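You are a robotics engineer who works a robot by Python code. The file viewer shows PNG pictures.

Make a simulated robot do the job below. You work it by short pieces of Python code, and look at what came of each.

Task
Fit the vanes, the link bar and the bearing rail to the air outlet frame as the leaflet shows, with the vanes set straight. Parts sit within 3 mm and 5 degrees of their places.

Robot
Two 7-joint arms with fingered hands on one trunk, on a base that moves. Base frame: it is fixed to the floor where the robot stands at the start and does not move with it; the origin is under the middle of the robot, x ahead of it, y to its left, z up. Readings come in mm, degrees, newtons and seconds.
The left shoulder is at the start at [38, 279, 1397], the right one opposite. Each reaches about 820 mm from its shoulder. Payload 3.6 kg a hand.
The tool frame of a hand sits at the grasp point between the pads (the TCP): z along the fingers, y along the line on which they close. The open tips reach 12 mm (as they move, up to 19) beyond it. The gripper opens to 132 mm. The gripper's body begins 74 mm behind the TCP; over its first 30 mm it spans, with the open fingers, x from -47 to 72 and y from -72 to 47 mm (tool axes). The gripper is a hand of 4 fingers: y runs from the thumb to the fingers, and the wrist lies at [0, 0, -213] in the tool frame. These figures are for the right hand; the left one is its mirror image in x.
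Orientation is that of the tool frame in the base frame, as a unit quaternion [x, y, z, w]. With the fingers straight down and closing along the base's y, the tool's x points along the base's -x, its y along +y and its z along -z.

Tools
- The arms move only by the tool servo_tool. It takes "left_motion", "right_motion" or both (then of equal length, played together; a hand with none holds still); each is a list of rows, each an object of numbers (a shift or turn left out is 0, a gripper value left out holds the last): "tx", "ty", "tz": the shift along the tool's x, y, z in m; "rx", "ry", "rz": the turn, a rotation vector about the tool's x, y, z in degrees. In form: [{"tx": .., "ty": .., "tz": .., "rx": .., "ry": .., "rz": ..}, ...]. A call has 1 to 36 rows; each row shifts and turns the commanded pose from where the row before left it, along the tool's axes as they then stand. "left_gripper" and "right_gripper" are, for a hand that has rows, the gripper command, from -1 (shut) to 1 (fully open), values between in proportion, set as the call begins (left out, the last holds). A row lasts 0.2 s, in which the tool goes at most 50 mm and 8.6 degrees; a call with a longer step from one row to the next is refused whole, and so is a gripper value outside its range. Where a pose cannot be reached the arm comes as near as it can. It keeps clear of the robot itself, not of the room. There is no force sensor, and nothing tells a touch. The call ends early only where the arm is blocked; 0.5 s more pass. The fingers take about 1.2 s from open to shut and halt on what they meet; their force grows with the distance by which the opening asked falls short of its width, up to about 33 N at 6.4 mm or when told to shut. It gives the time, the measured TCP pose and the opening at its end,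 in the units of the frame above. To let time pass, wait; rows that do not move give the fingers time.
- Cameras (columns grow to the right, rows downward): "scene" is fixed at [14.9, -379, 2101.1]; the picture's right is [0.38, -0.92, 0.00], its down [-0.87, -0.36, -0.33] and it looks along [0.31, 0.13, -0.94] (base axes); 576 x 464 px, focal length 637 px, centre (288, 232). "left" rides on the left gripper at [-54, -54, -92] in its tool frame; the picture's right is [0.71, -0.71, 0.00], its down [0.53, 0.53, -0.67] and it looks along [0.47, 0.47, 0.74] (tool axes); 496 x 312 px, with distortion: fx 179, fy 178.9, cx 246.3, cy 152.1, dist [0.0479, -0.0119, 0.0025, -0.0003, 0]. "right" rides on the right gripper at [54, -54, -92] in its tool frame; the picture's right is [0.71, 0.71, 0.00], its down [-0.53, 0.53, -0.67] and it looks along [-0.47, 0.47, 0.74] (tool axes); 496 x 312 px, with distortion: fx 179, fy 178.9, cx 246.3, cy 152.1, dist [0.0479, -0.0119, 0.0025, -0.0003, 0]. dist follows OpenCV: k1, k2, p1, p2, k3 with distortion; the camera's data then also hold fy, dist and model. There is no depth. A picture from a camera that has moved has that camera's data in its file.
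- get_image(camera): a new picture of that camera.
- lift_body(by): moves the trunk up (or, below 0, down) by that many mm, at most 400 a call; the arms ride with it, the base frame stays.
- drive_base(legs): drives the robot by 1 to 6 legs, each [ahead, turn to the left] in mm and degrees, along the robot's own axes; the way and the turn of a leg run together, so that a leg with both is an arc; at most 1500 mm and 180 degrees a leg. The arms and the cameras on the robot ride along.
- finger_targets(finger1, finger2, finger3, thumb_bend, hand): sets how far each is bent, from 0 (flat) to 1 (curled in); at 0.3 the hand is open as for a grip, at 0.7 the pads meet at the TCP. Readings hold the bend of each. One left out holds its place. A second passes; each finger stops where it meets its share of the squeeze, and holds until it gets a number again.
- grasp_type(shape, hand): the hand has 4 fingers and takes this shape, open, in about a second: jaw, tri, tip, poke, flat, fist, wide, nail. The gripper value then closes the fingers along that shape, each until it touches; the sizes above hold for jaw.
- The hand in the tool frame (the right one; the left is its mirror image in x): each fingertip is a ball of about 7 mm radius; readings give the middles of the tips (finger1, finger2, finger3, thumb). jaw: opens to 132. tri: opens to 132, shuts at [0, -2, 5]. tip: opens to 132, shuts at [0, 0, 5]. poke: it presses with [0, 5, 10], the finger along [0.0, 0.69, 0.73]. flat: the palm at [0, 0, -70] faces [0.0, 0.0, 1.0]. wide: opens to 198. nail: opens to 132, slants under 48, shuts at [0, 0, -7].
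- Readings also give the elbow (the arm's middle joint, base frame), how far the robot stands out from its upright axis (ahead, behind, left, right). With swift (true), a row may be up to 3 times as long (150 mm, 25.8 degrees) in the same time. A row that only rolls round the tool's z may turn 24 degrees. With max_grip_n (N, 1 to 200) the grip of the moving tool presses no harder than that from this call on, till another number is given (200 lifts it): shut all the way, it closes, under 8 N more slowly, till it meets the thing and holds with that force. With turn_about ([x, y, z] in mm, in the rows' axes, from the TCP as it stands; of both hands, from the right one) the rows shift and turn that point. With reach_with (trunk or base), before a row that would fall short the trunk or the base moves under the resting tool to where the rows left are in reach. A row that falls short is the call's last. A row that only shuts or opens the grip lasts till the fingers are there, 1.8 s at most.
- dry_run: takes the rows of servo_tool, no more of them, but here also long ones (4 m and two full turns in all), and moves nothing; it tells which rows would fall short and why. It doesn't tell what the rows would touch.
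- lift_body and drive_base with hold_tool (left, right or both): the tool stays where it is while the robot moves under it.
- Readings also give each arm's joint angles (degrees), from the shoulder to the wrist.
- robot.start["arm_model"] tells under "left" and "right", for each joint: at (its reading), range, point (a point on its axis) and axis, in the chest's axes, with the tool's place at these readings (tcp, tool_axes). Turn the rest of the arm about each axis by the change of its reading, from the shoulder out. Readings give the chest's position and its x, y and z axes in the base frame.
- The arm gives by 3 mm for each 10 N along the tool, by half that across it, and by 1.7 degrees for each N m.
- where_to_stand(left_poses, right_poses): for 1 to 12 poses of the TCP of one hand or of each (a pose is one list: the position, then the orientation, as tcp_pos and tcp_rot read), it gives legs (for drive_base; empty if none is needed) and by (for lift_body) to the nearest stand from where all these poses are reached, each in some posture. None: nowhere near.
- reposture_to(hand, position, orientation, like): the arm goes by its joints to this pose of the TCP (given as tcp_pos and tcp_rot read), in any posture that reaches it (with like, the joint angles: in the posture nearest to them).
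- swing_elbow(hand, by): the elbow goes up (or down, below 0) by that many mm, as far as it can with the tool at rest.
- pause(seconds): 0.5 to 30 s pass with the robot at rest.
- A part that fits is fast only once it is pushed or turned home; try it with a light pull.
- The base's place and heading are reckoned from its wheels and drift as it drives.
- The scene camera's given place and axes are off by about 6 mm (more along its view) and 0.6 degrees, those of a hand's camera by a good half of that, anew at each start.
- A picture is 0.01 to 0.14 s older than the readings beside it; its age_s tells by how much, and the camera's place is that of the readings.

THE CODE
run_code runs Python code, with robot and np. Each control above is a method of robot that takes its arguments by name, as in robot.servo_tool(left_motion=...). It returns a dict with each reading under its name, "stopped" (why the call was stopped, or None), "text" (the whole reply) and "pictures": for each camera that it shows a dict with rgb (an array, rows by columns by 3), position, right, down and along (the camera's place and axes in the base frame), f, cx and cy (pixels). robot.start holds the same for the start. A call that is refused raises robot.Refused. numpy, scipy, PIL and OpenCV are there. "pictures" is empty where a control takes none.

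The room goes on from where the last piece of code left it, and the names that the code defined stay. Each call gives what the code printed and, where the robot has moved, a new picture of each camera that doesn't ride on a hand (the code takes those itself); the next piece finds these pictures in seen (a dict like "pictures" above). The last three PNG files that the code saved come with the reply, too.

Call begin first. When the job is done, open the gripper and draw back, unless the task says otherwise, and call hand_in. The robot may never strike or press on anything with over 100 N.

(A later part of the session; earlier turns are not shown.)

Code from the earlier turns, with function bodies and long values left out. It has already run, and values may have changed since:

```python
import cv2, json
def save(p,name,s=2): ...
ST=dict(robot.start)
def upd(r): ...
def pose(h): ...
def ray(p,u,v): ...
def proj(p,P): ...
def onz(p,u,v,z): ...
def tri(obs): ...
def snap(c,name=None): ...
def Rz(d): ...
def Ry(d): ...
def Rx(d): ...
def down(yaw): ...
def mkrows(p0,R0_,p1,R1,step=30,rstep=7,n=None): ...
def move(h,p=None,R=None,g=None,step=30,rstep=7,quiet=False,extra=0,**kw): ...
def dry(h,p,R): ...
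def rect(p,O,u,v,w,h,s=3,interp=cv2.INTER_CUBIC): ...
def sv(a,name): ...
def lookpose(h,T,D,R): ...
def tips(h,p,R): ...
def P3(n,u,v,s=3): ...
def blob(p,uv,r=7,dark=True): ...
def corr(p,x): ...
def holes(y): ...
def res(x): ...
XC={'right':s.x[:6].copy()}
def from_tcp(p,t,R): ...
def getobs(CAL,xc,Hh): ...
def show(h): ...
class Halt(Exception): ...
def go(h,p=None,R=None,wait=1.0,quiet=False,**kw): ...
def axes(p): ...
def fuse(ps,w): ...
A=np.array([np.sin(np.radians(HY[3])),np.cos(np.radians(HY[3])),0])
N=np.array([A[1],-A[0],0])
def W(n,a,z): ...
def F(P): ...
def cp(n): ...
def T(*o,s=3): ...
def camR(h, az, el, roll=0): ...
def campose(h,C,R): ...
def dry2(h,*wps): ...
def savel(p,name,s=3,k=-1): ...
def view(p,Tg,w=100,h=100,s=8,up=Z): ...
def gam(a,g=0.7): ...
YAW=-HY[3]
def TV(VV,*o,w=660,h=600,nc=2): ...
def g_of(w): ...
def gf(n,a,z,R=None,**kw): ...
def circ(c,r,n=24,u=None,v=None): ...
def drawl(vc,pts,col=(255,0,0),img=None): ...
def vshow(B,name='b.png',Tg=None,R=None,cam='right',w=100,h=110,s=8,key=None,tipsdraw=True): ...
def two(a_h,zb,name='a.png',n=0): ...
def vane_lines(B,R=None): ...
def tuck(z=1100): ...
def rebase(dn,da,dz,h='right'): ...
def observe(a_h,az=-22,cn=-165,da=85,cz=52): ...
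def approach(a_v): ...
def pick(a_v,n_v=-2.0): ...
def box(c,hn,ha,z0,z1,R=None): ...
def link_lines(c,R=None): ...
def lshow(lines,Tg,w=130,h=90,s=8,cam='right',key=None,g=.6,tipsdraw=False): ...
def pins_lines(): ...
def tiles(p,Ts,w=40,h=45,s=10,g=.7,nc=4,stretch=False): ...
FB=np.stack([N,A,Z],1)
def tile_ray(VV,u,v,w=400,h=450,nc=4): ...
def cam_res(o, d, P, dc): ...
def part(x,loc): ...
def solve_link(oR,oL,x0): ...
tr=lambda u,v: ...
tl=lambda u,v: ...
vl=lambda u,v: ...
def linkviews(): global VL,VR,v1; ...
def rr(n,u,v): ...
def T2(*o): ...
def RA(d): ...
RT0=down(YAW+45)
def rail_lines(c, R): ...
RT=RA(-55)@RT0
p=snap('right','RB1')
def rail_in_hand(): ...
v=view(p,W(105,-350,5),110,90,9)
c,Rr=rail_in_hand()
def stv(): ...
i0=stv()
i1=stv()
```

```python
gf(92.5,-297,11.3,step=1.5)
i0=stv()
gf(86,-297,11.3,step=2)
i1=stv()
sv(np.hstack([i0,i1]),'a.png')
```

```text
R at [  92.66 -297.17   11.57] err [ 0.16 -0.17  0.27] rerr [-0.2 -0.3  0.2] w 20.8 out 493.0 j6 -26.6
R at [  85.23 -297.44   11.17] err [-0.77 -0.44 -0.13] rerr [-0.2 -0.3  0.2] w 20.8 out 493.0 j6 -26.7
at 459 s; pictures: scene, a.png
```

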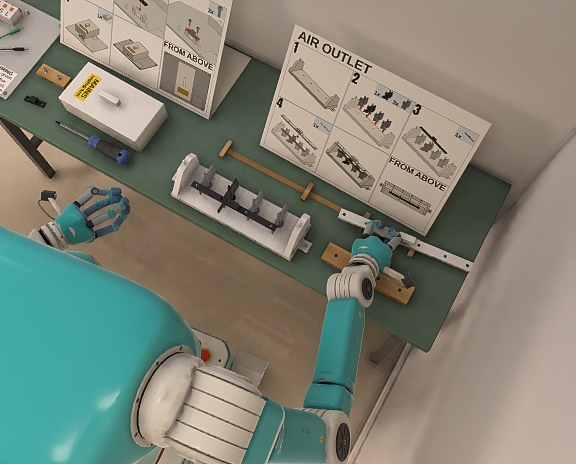

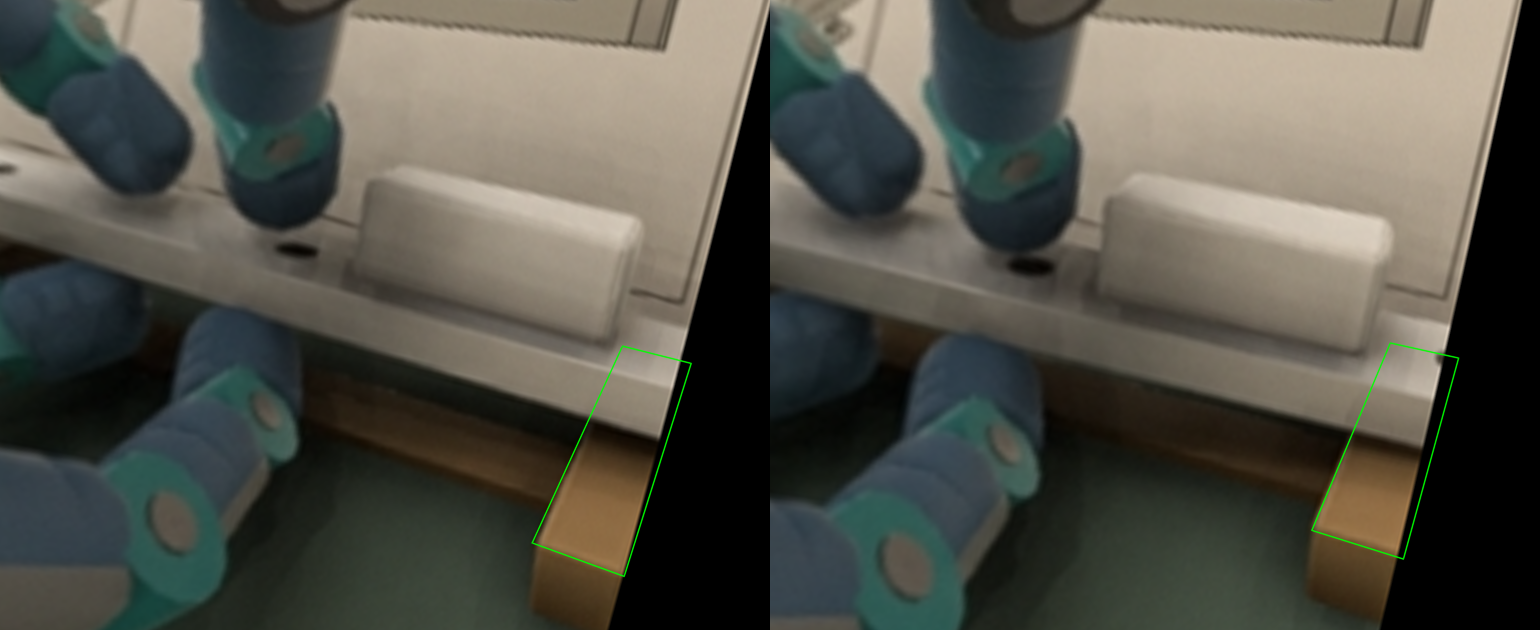

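```python
p=snap('right','RB2'); save(p,'a.png',3)
S=snap('scene'); S['cam']='scene'; XC['scene']=np.zeros(6)
img=rect(S,W(170,-150,3),-A,-N,380,200,4)
for l in box(W(97.6,-365.5,0),21.8,5,-14,-4.6)[1:]+box(W(97.6,-245,0),21.8,5,-14,-4.6)[1:]:
    f=F(l); cv2.polylines(img,[np.int32(np.stack([(-150-f[:,1])*4,(170-f[:,0])*4],1))],False,(0,255,0),1)
sv(img,'b.png')
```

```text
at 459 s; pictures: a.png, b.png
```

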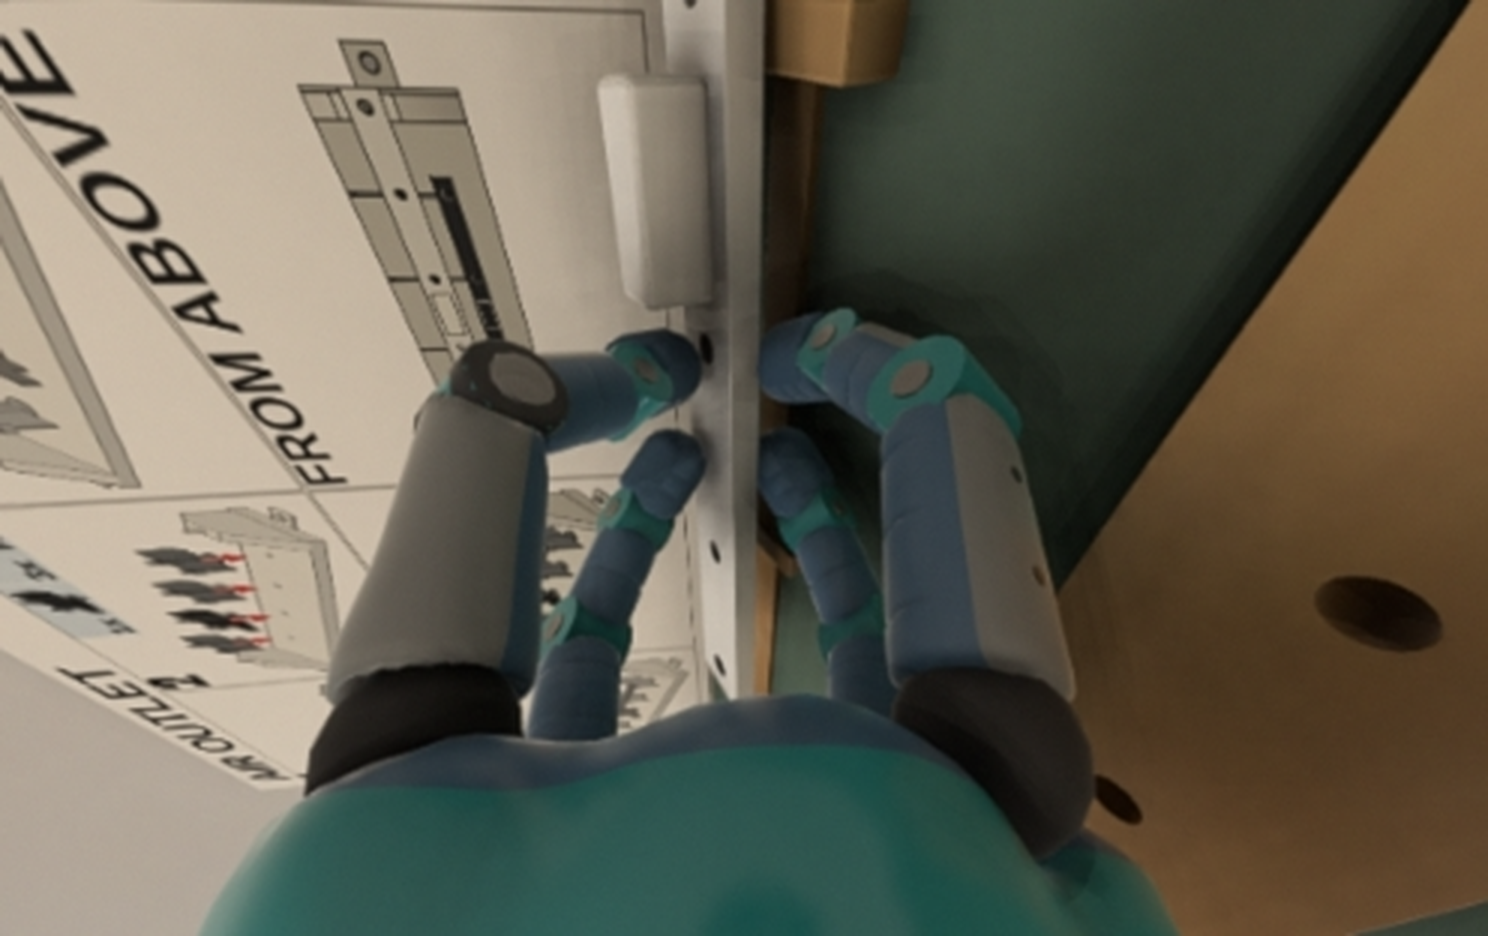

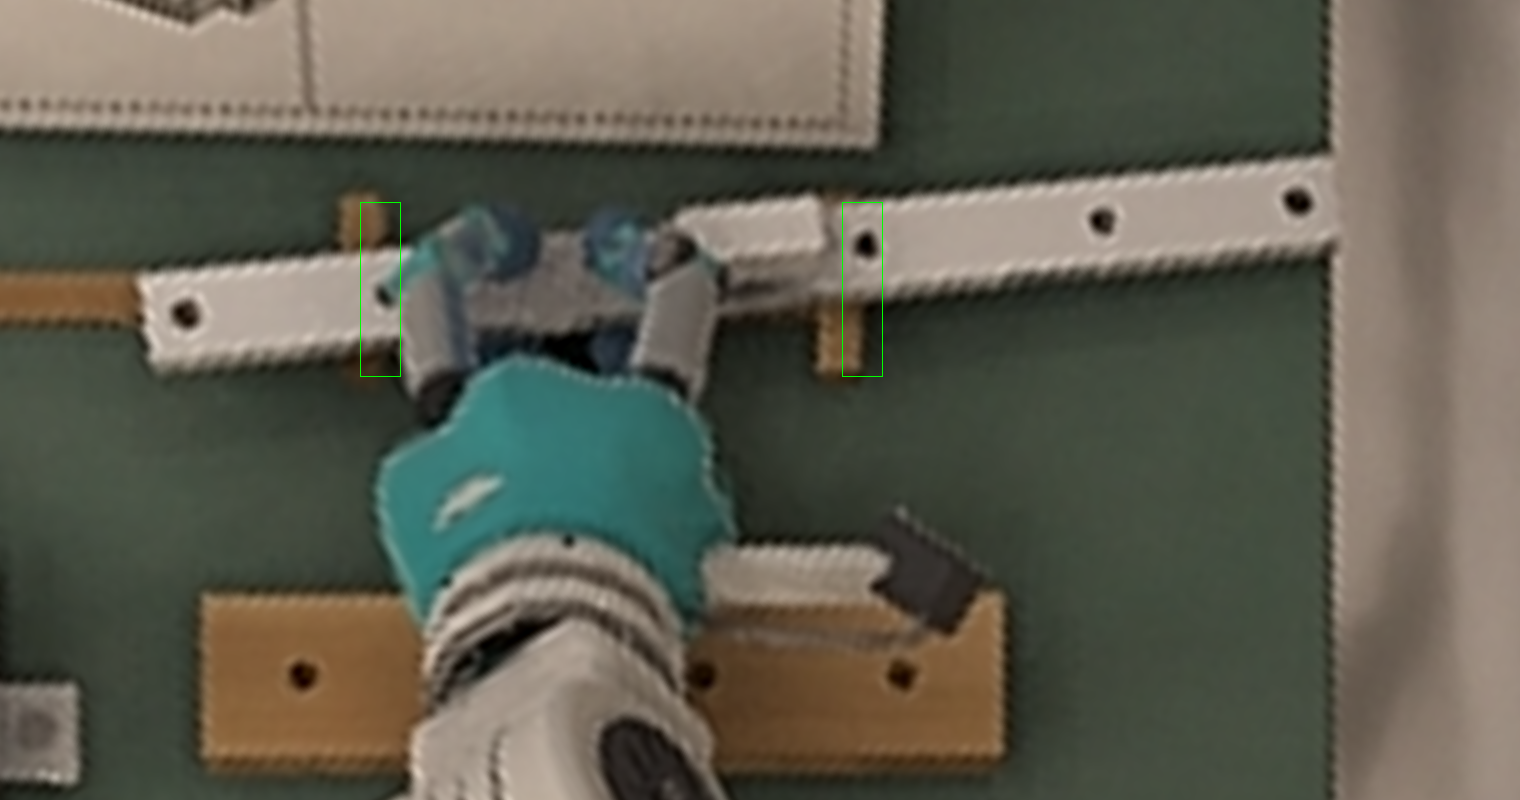

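```python
gf(89,-297,13,step=1.5,wait=0.5)
gf(89,-297,13,g=-1,max_grip_n=7,extra=6); print(ST['right_fingertips'])
i0=stv()
gf(89,-297,13,g=-1,max_grip_n=20,extra=3); print(ST['right_fingertips'])
i1=stv()
sv(np.hstack([i0,i1]),'a.png'); save(snap('right','RB3'),'b.png',3)
```

```text
R at [  88.58 -296.8    13.37] err [-0.42  0.2   0.37] rerr [-0.2 -0.3  0.2] w 20.8 out 493.0 j6 -27.1
R at [  88.58 -296.8    13.37] err [-0.42  0.2   0.37] rerr [-0.2 -0.3  0.1] w 10.9 out 493.0 j6 -27.1
[[11.7, -0.3, 3.6], [-0.3, 11.4, 4.7], [-10.9, 0.3, 5.4], [0.0, -10.5, 5.5]]
R at [  88.48 -296.81   13.37] err [-0.52  0.19  0.37] rerr [-0.1 -0.3  0.2] w 11.0 out 493.0 j6 -27.1
[[11.8, -0.5, 4.1], [-0.4, 9.9, 4.7], [-10.9, 0.3, 5.4], [-0.1, -10.5, 3.9]]
at 466 s; pictures: scene, a.png, b.png
```

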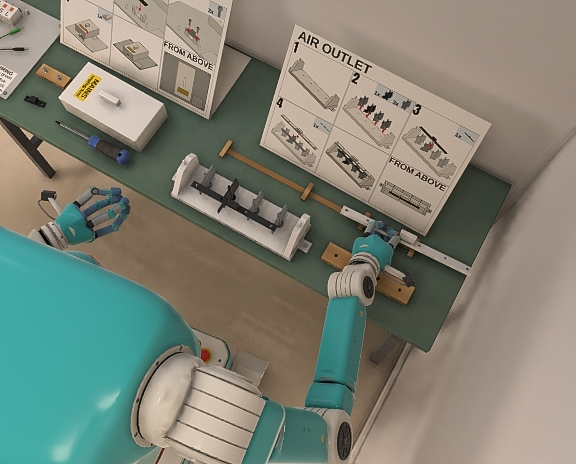

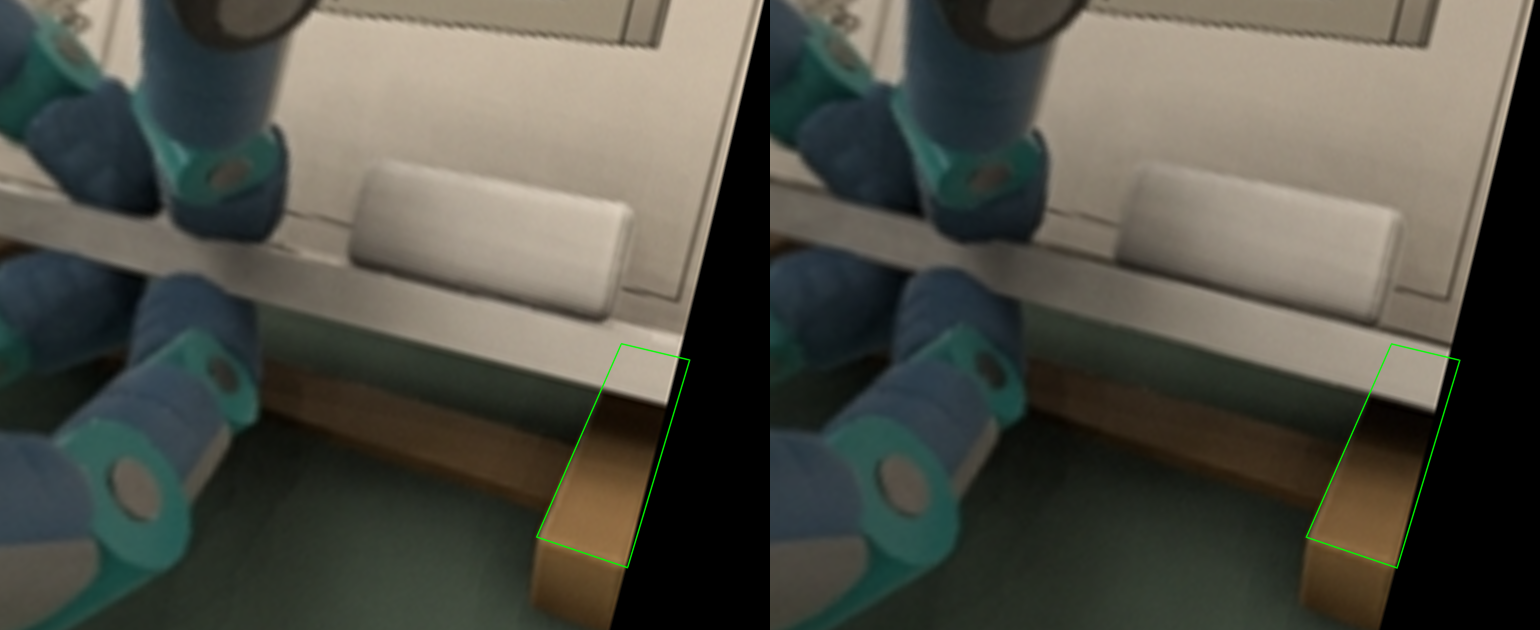

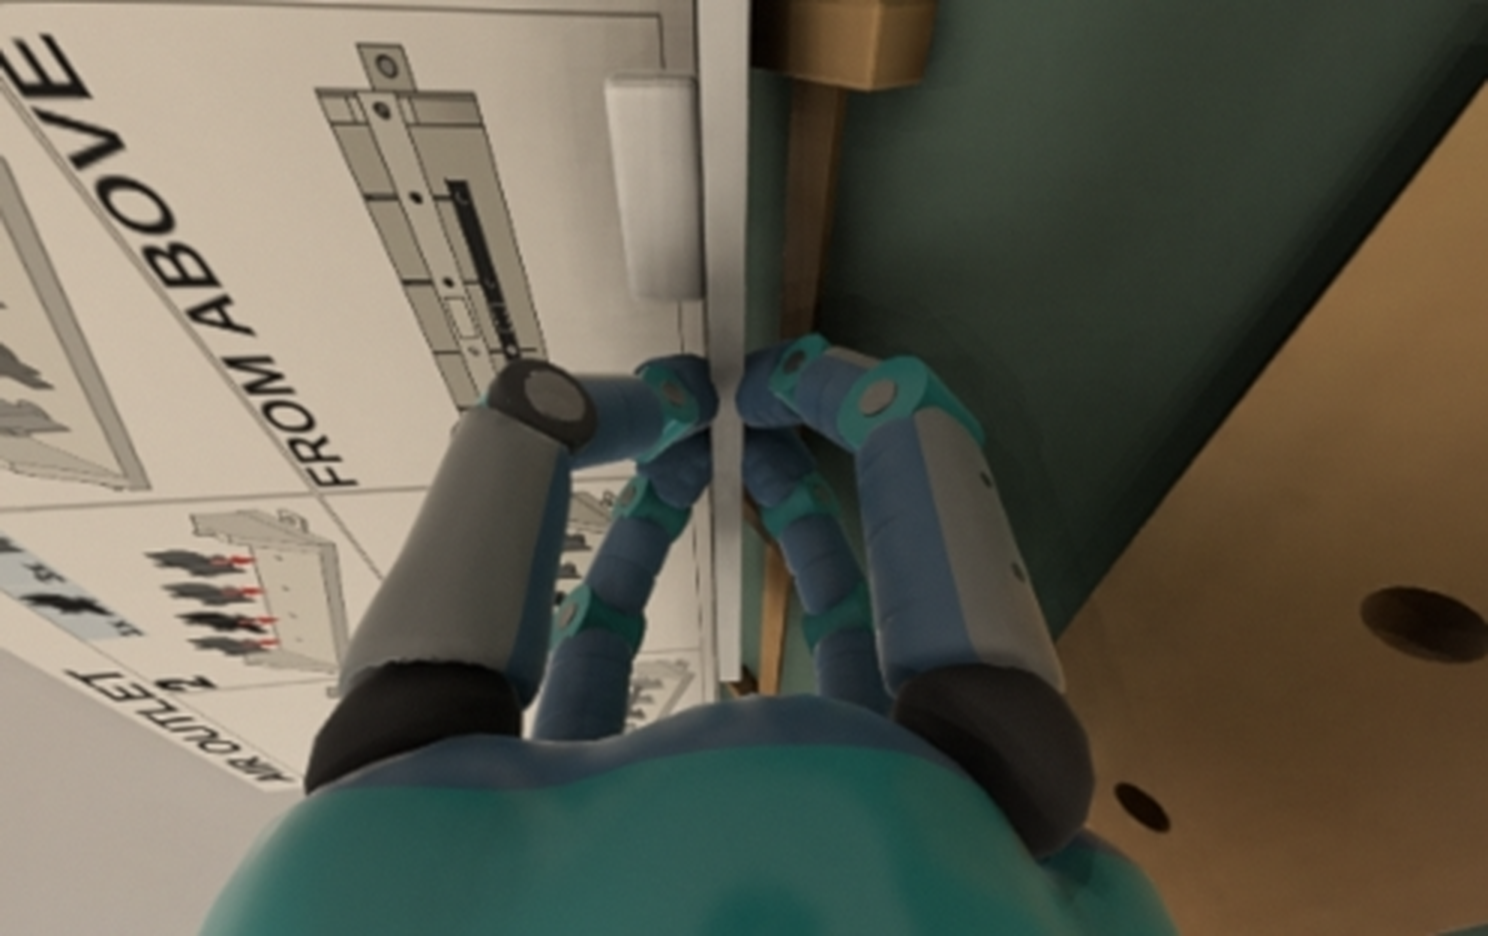

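```python
RT=RA(-45)@RT0
gf(90,-297,19,step=2,wait=0)
gf(101,-285,20,RT,step=3,rstep=2)
def scn(name='b.png'):
    S=snap('scene'); img=rect(S,W(170,-150,3),-A,-N,380,130,4); return img
sv(scn(),'b.png'); sv(stv(),'a.png')
```

```text
R at [  88.52 -295.6    19.27] err [-1.48  1.4   0.27] rerr [-0.1 -0.3  0.2] w 11.4 out 493.0 j6 -28.3
R at [ 100.55 -285.05   20.27] err [-0.45 -0.05  0.27] rerr [-0.1  0.  -0.1] w 11.3 out 502.0 j6 -41.3
at 470 s; pictures: scene, b.png, a.png
```

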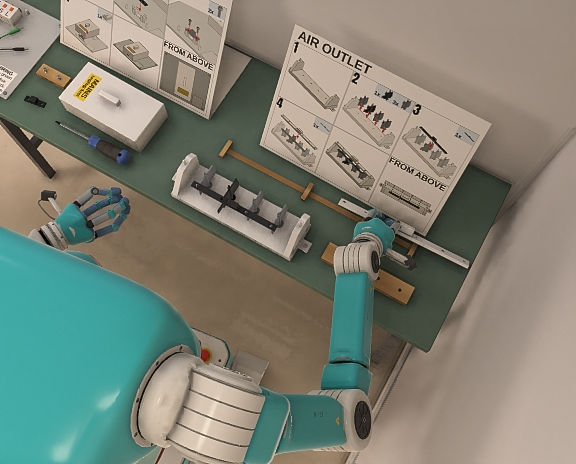

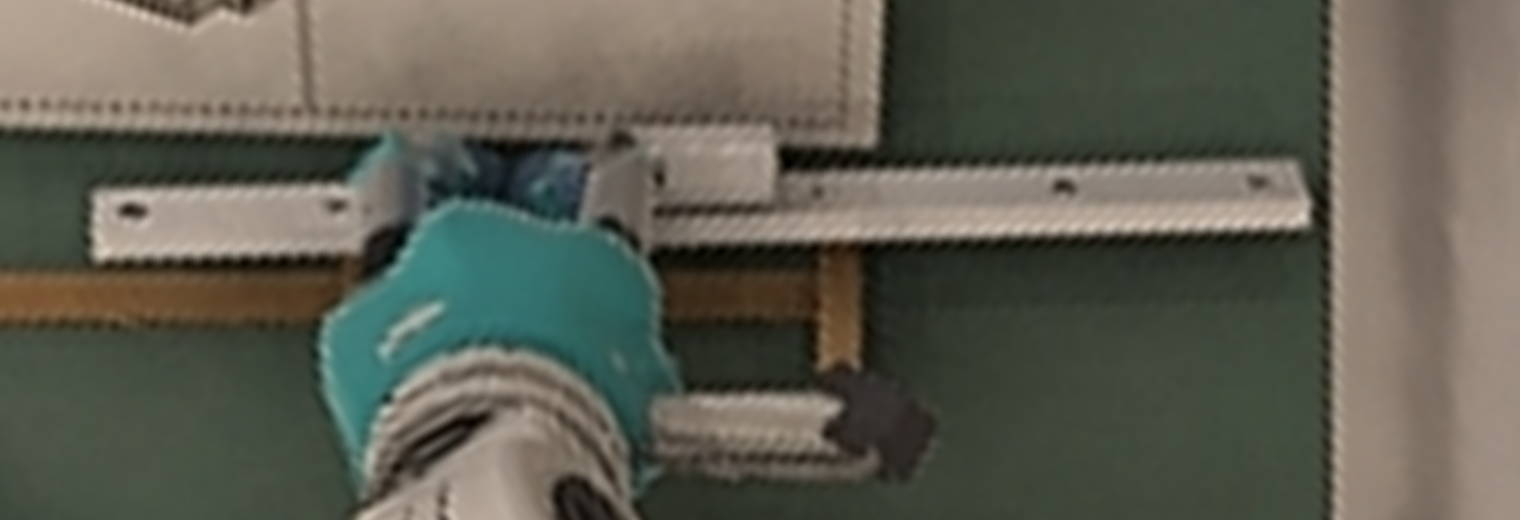

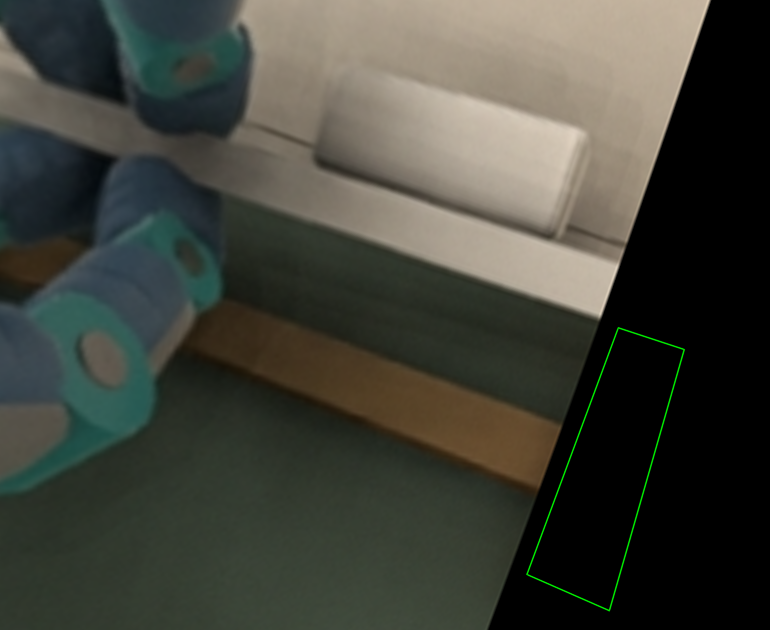

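```python
RT=Rz(-1.5)@RT
gf(100.5,-285,14.8,RT,step=2)
gf(100.5,-285,16,g=g_of(17),extra=4); print(ST['right_fingertips'])
a0=scn(); i0=stv()
gf(95,-285,17,step=2)
a1=scn(); i1=stv()
sv(np.vstack([a0,a1]),'b.png'); sv(np.hstack([i0,i1]),'a.png')
```

```text
R at [  99.67 -283.65   15.97] err [-0.83  1.35  1.17] rerr [-0.1 -0.   0.1] w 11.3 out 495.0 j6 -41.4
R at [ 100.8  -285.42   17.67] err [ 0.3  -0.42  1.67] rerr [0.  0.1 0.1] w 16.3 out 496.0 j6 -41.6
[[13.3, 0.2, 3.8], [0.1, 13.2, 5.4], [-13.3, -0.6, 5.4], [0.5, -12.1, 4.4]]
R at [  92.73 -285.37   18.07] err [-2.27 -0.37  1.07] rerr [0.  0.1 0.1] w 17.5 out 497.0 j6 -42.1
at 477 s; pictures: scene, b.png, a.png
```

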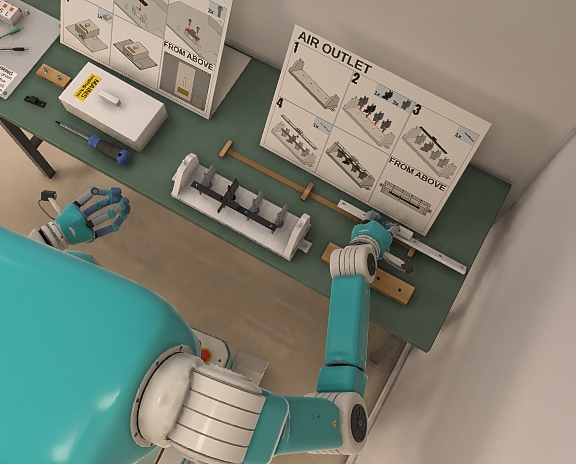

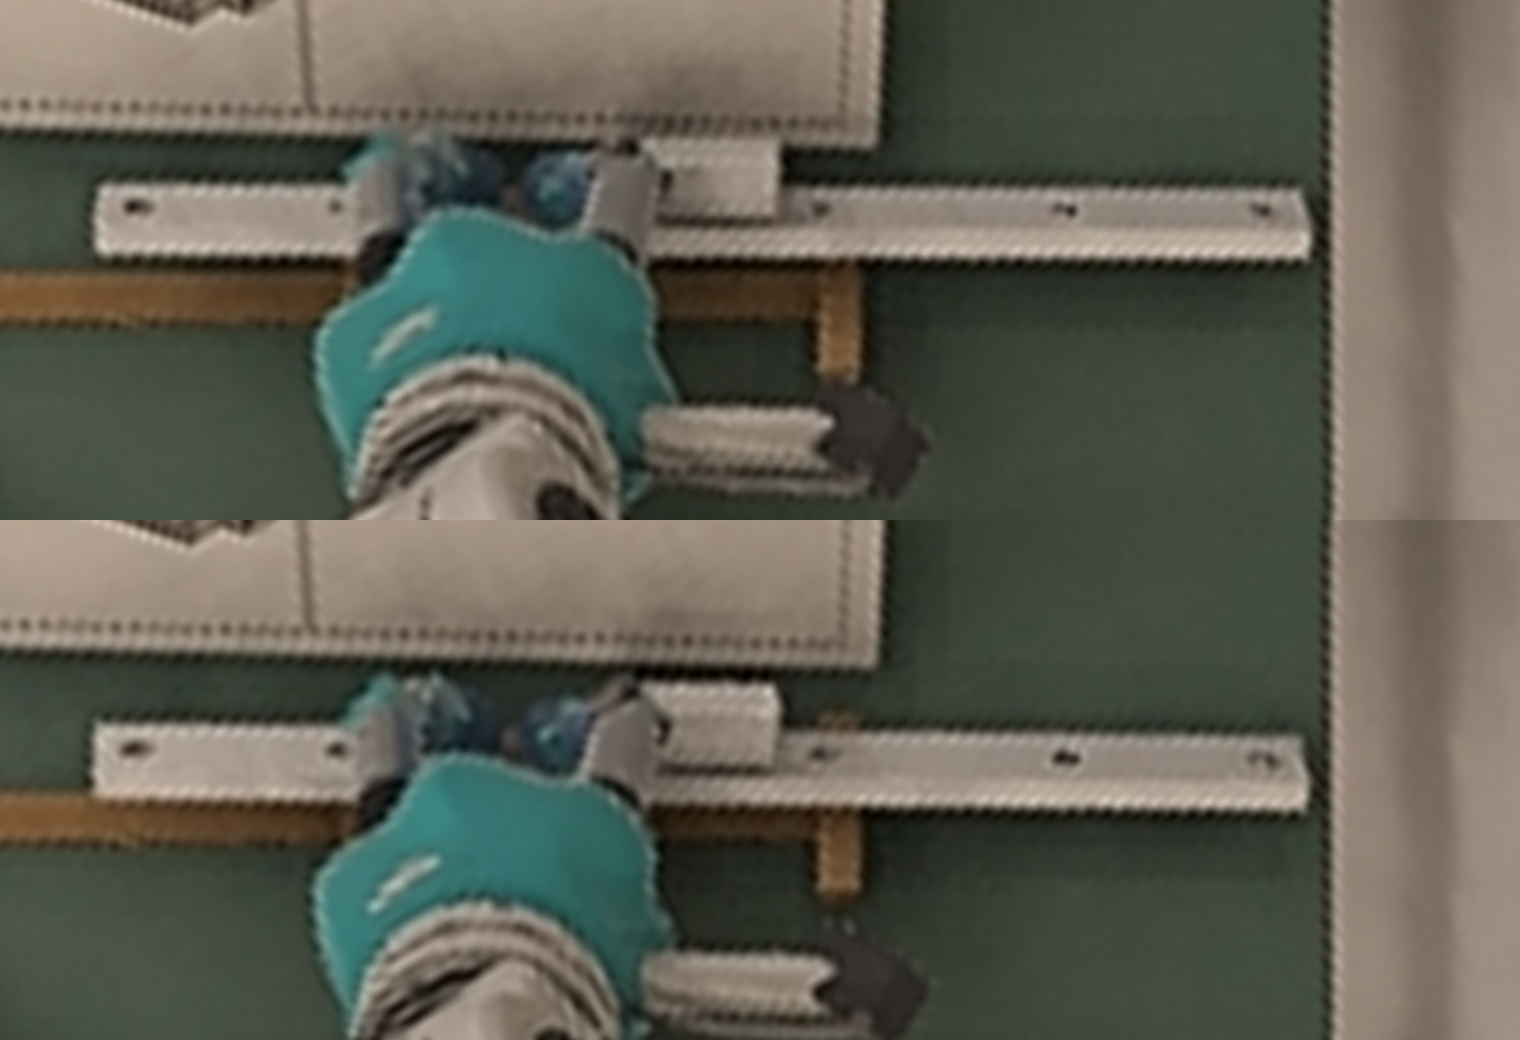

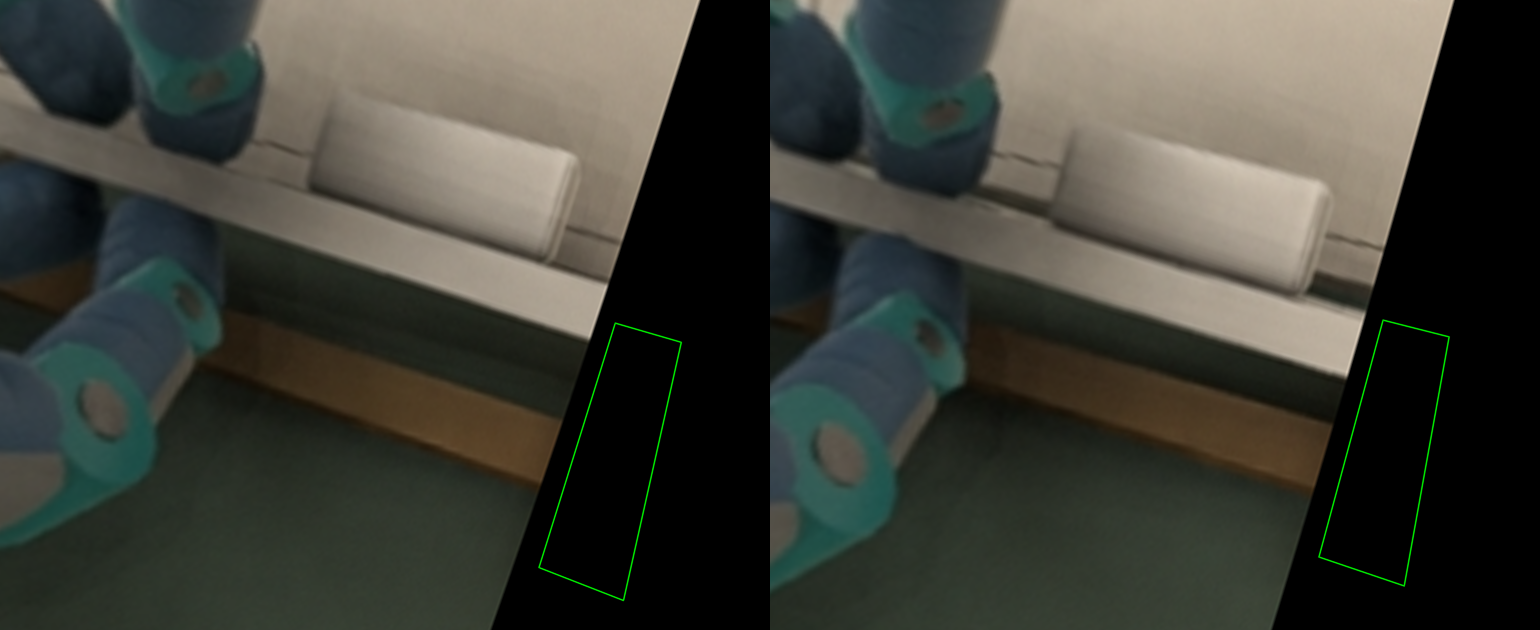

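```python
gf(100,-285,15.3,step=2,wait=0.5)
gf(100,-285,17.5,g=g_of(27),extra=4); print(ST['right_fingertips'])
a0=scn(); i0=stv()
gf(95,-285,19,step=2)
a1=scn(); i1=stv()
sv(np.vstack([a0,a1]),'b.png'); sv(np.hstack([i0,i1]),'a.png')
```

```text
R at [  99.93 -284.12   16.47] err [-0.07  0.88  1.17] rerr [0.  0.1 0.1] w 15.2 out 496.0 j6 -41.5
R at [  99.56 -284.37   18.17] err [-0.44  0.63  0.67] rerr [0.  0.1 0.1] w 27.5 out 497.0 j6 -41.9
[[20.3, -0.1, 4.9], [0.6, 19.6, 6.3], [-21.2, 0.1, 4.7], [0.7, -20.0, 4.9]]
R at [  93.89 -284.21   20.17] err [-1.11  0.79  1.17] rerr [0.  0.1 0.1] w 27.5 out 498.0 j6 -42.5
at 482 s; pictures: scene, b.png, a.png
```

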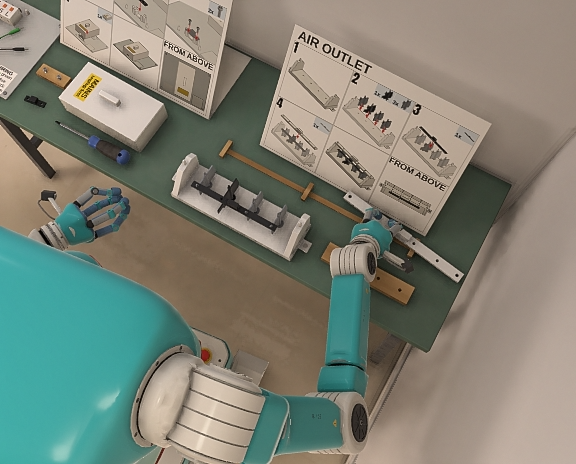

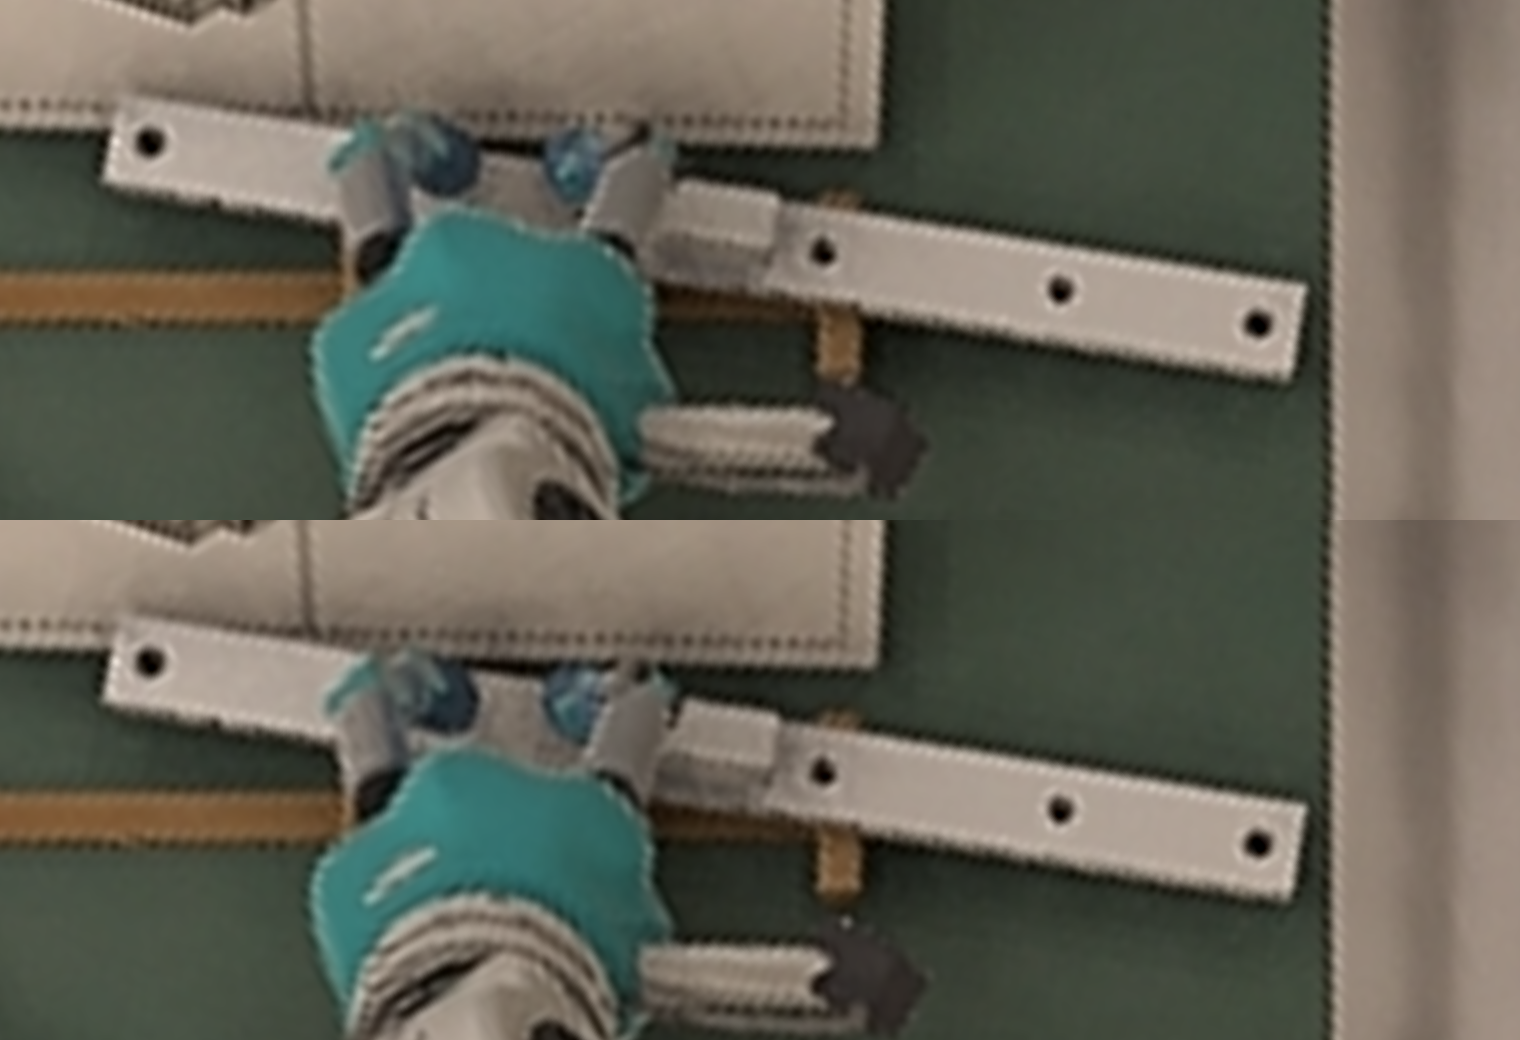

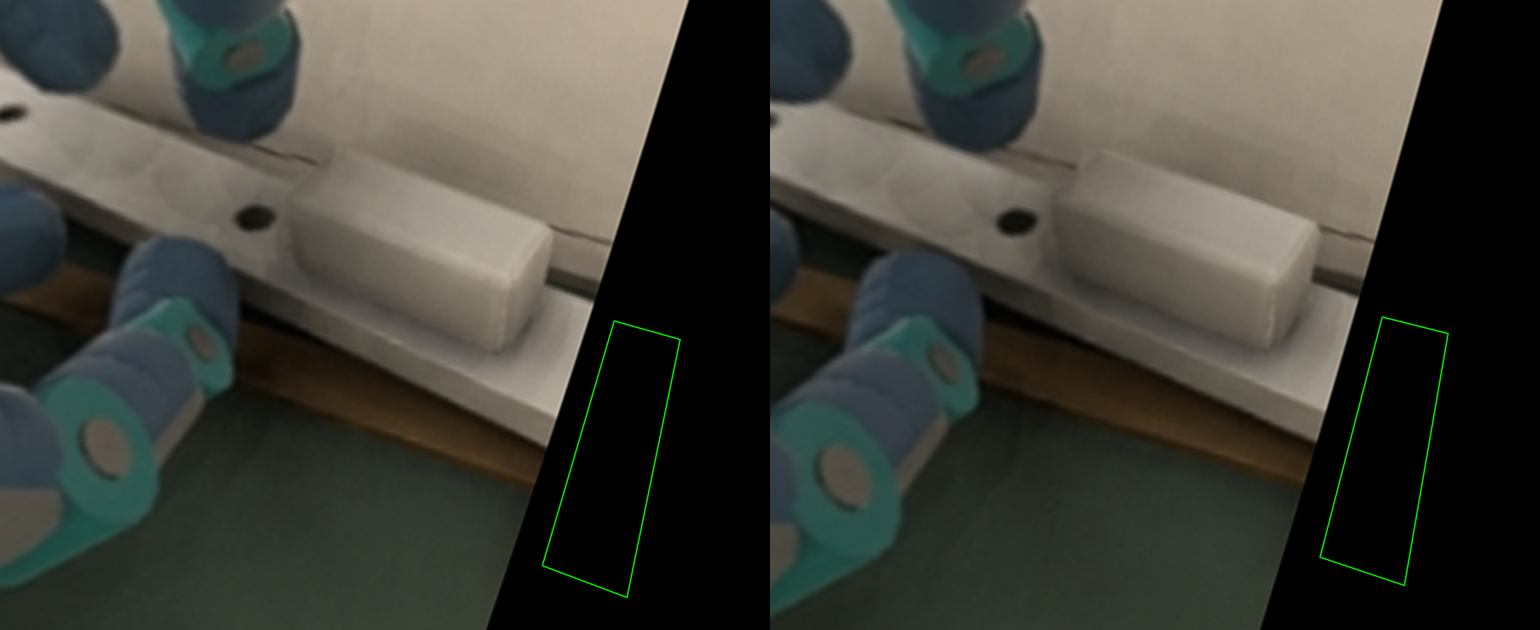

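```python
gf(75,-285,35,step=6,wait=0)
gf(50,-275,80,RA(-25)@down(YAW+15),step=15,wait=0); print(ST['right_elbow'])
gf(45,-265,80,RA(-10)@down(YAW-25),step=15,wait=0); print(ST['right_elbow'])
gf(55,-275,75,down(YAW-54.3),step=15,wait=0); print(ST['right_elbow'],ST['right_joint angles'])
tuck(1055)
gf(85,-328,60,g=g_of(36),step=15)
p=snap('right','RC0'); save(p,'a.png',3)
sv(rect(cp(p),W(170,-170,3),-A,-N,330,120,5),'b.png')
```

```text
R at [  74.88 -283.87   34.57] err [-0.12  1.13 -0.43] rerr [0.  0.1 0.1] w 27.5 out 508.0 j6 -46.1
R at [  47.35 -273.85   81.27] err [-2.65  1.15  1.27] rerr [-0.1 -0.2  0.1] w 27.5 out 484.0 j6 -79.6
[92.8, -414.1, 1048.2]
R at [  44.19 -265.09   81.27] err [-0.81 -0.09  1.27] rerr [ 0.1 -0.1 -0.3] w 27.5 out 418.0 j6 -98.0
[146.5, -359.6, 1041.9]
R at [  54.13 -274.78   75.37] err [-0.87  0.22  0.37] rerr [ 0.1 -0.3 -0.1] w 27.5 out 425.0 j6 -104.2
[186.3, -340.7, 1060.7] [24.9, 12.3, 10.6, 78.7, 8.6, -104.2, -33.6]
tuck None [184.9, -328.7, 1060.5] 425.0 [25.4, 9.8, 13.9, 78.6, 4.8, -104.4, -36.5] [-0.71  0.54  0.57]
R at [  83.79 -327.28   61.77] err [-1.21  0.72  1.77] rerr [ 0.  -0.2 -0.1] w 35.5 out 483.0 j6 -96.9
at 495 s; pictures: scene, a.png, b.png
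```

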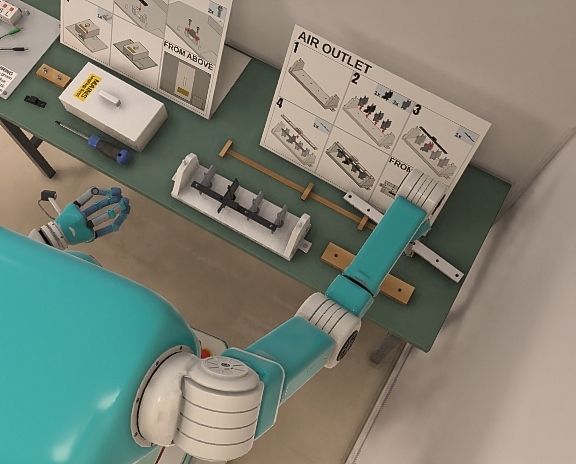

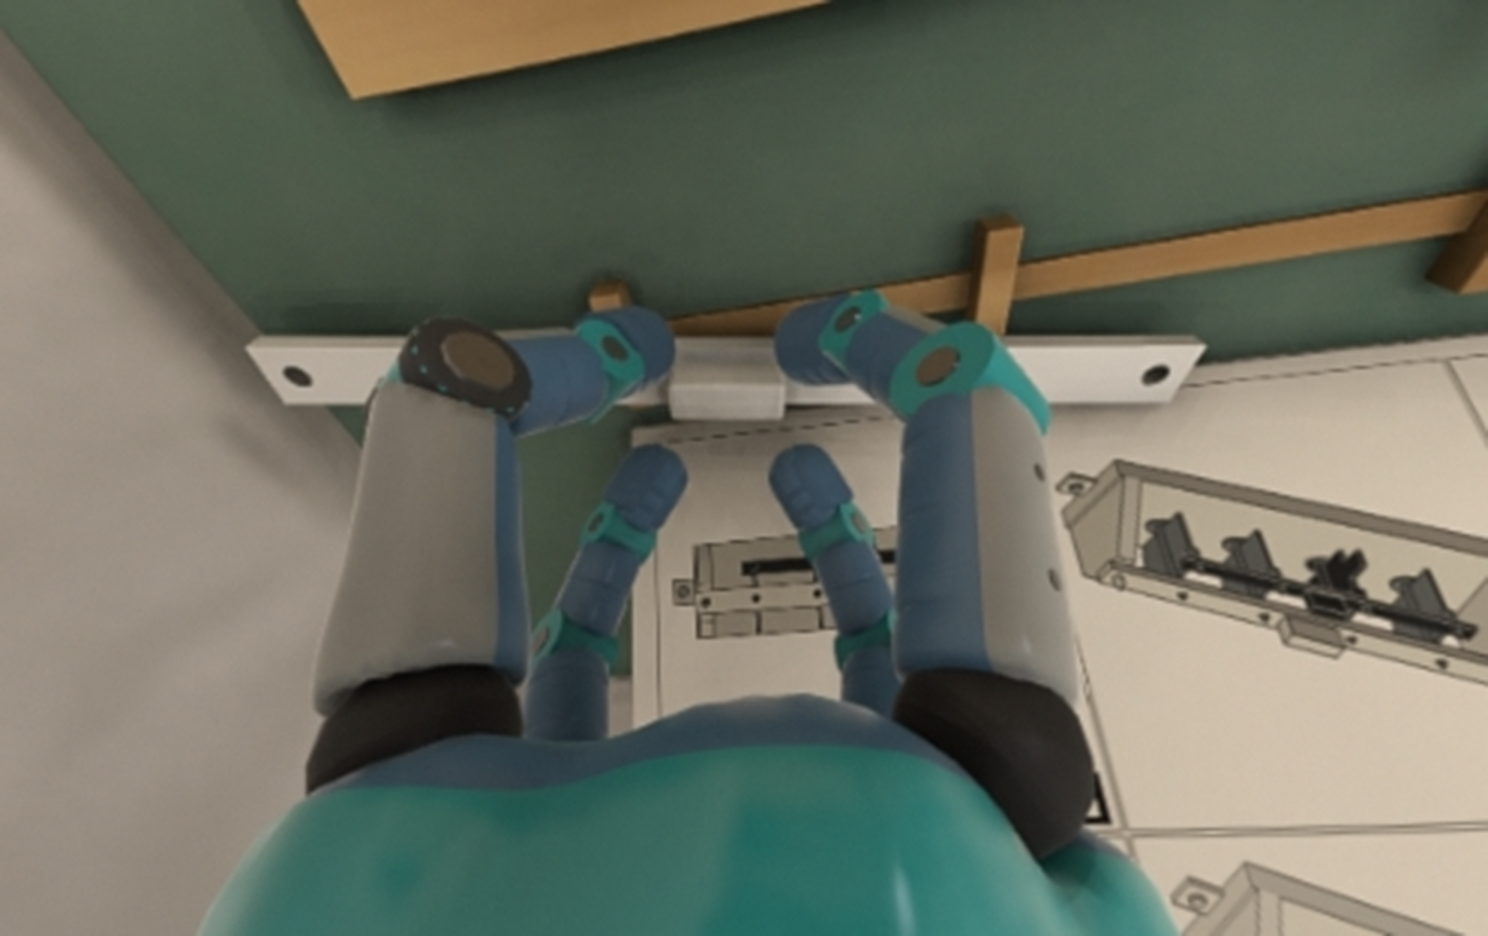

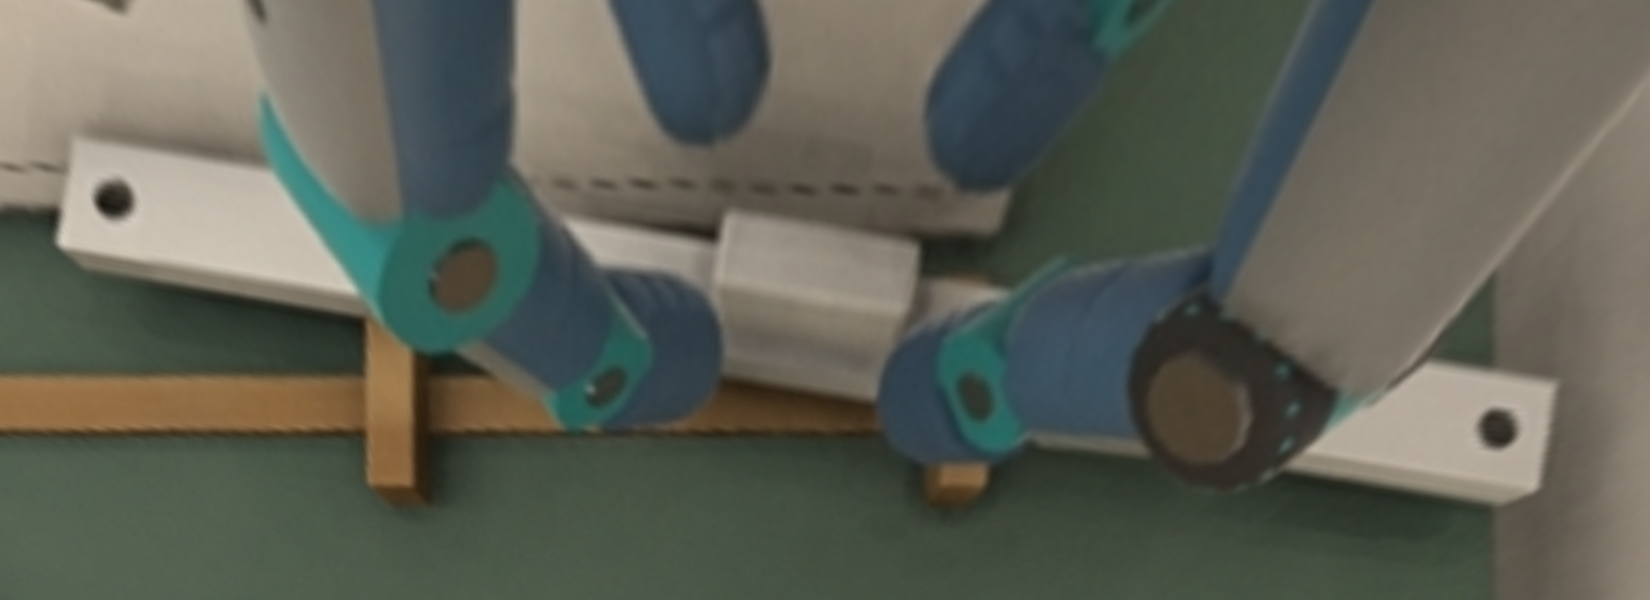

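```python
rebase(-0.9,0.7,1.0)
RR=down(YAW-54.4); Rr=Rz(-9.4)@FB; Rc0=W(107.3,-331.2,3.3)
gf(107.3,-331.2,45,RR,g=g_of(35),step=10)
v0=lshow(rail_lines(Rc0,Rr),Rc0+[0,0,8],tipsdraw=True,s=8,w=130,h=100,g=.9)
gf(107.3,-331.2,16.5,step=5)
v1=lshow(rail_lines(Rc0,Rr),Rc0+[0,0,8],tipsdraw=True,s=8,w=130,h=100,g=.9)
sv(v0['rgb'],'a.png'); sv(v1['rgb'],'b.png')
```

```text
R at [ 106.97 -332.52   44.27] err [-0.33 -1.32 -0.73] rerr [ 0.  -0.2  0. ] w 34.8 out 490.0 j6 -89.5
R at [ 107.63 -329.91   16.67] err [0.33 1.29 0.17] rerr [ 0.  -0.2  0. ] w 34.8 out 490.0 j6 -82.5
at 499 s; pictures: scene, a.png, b.png
```

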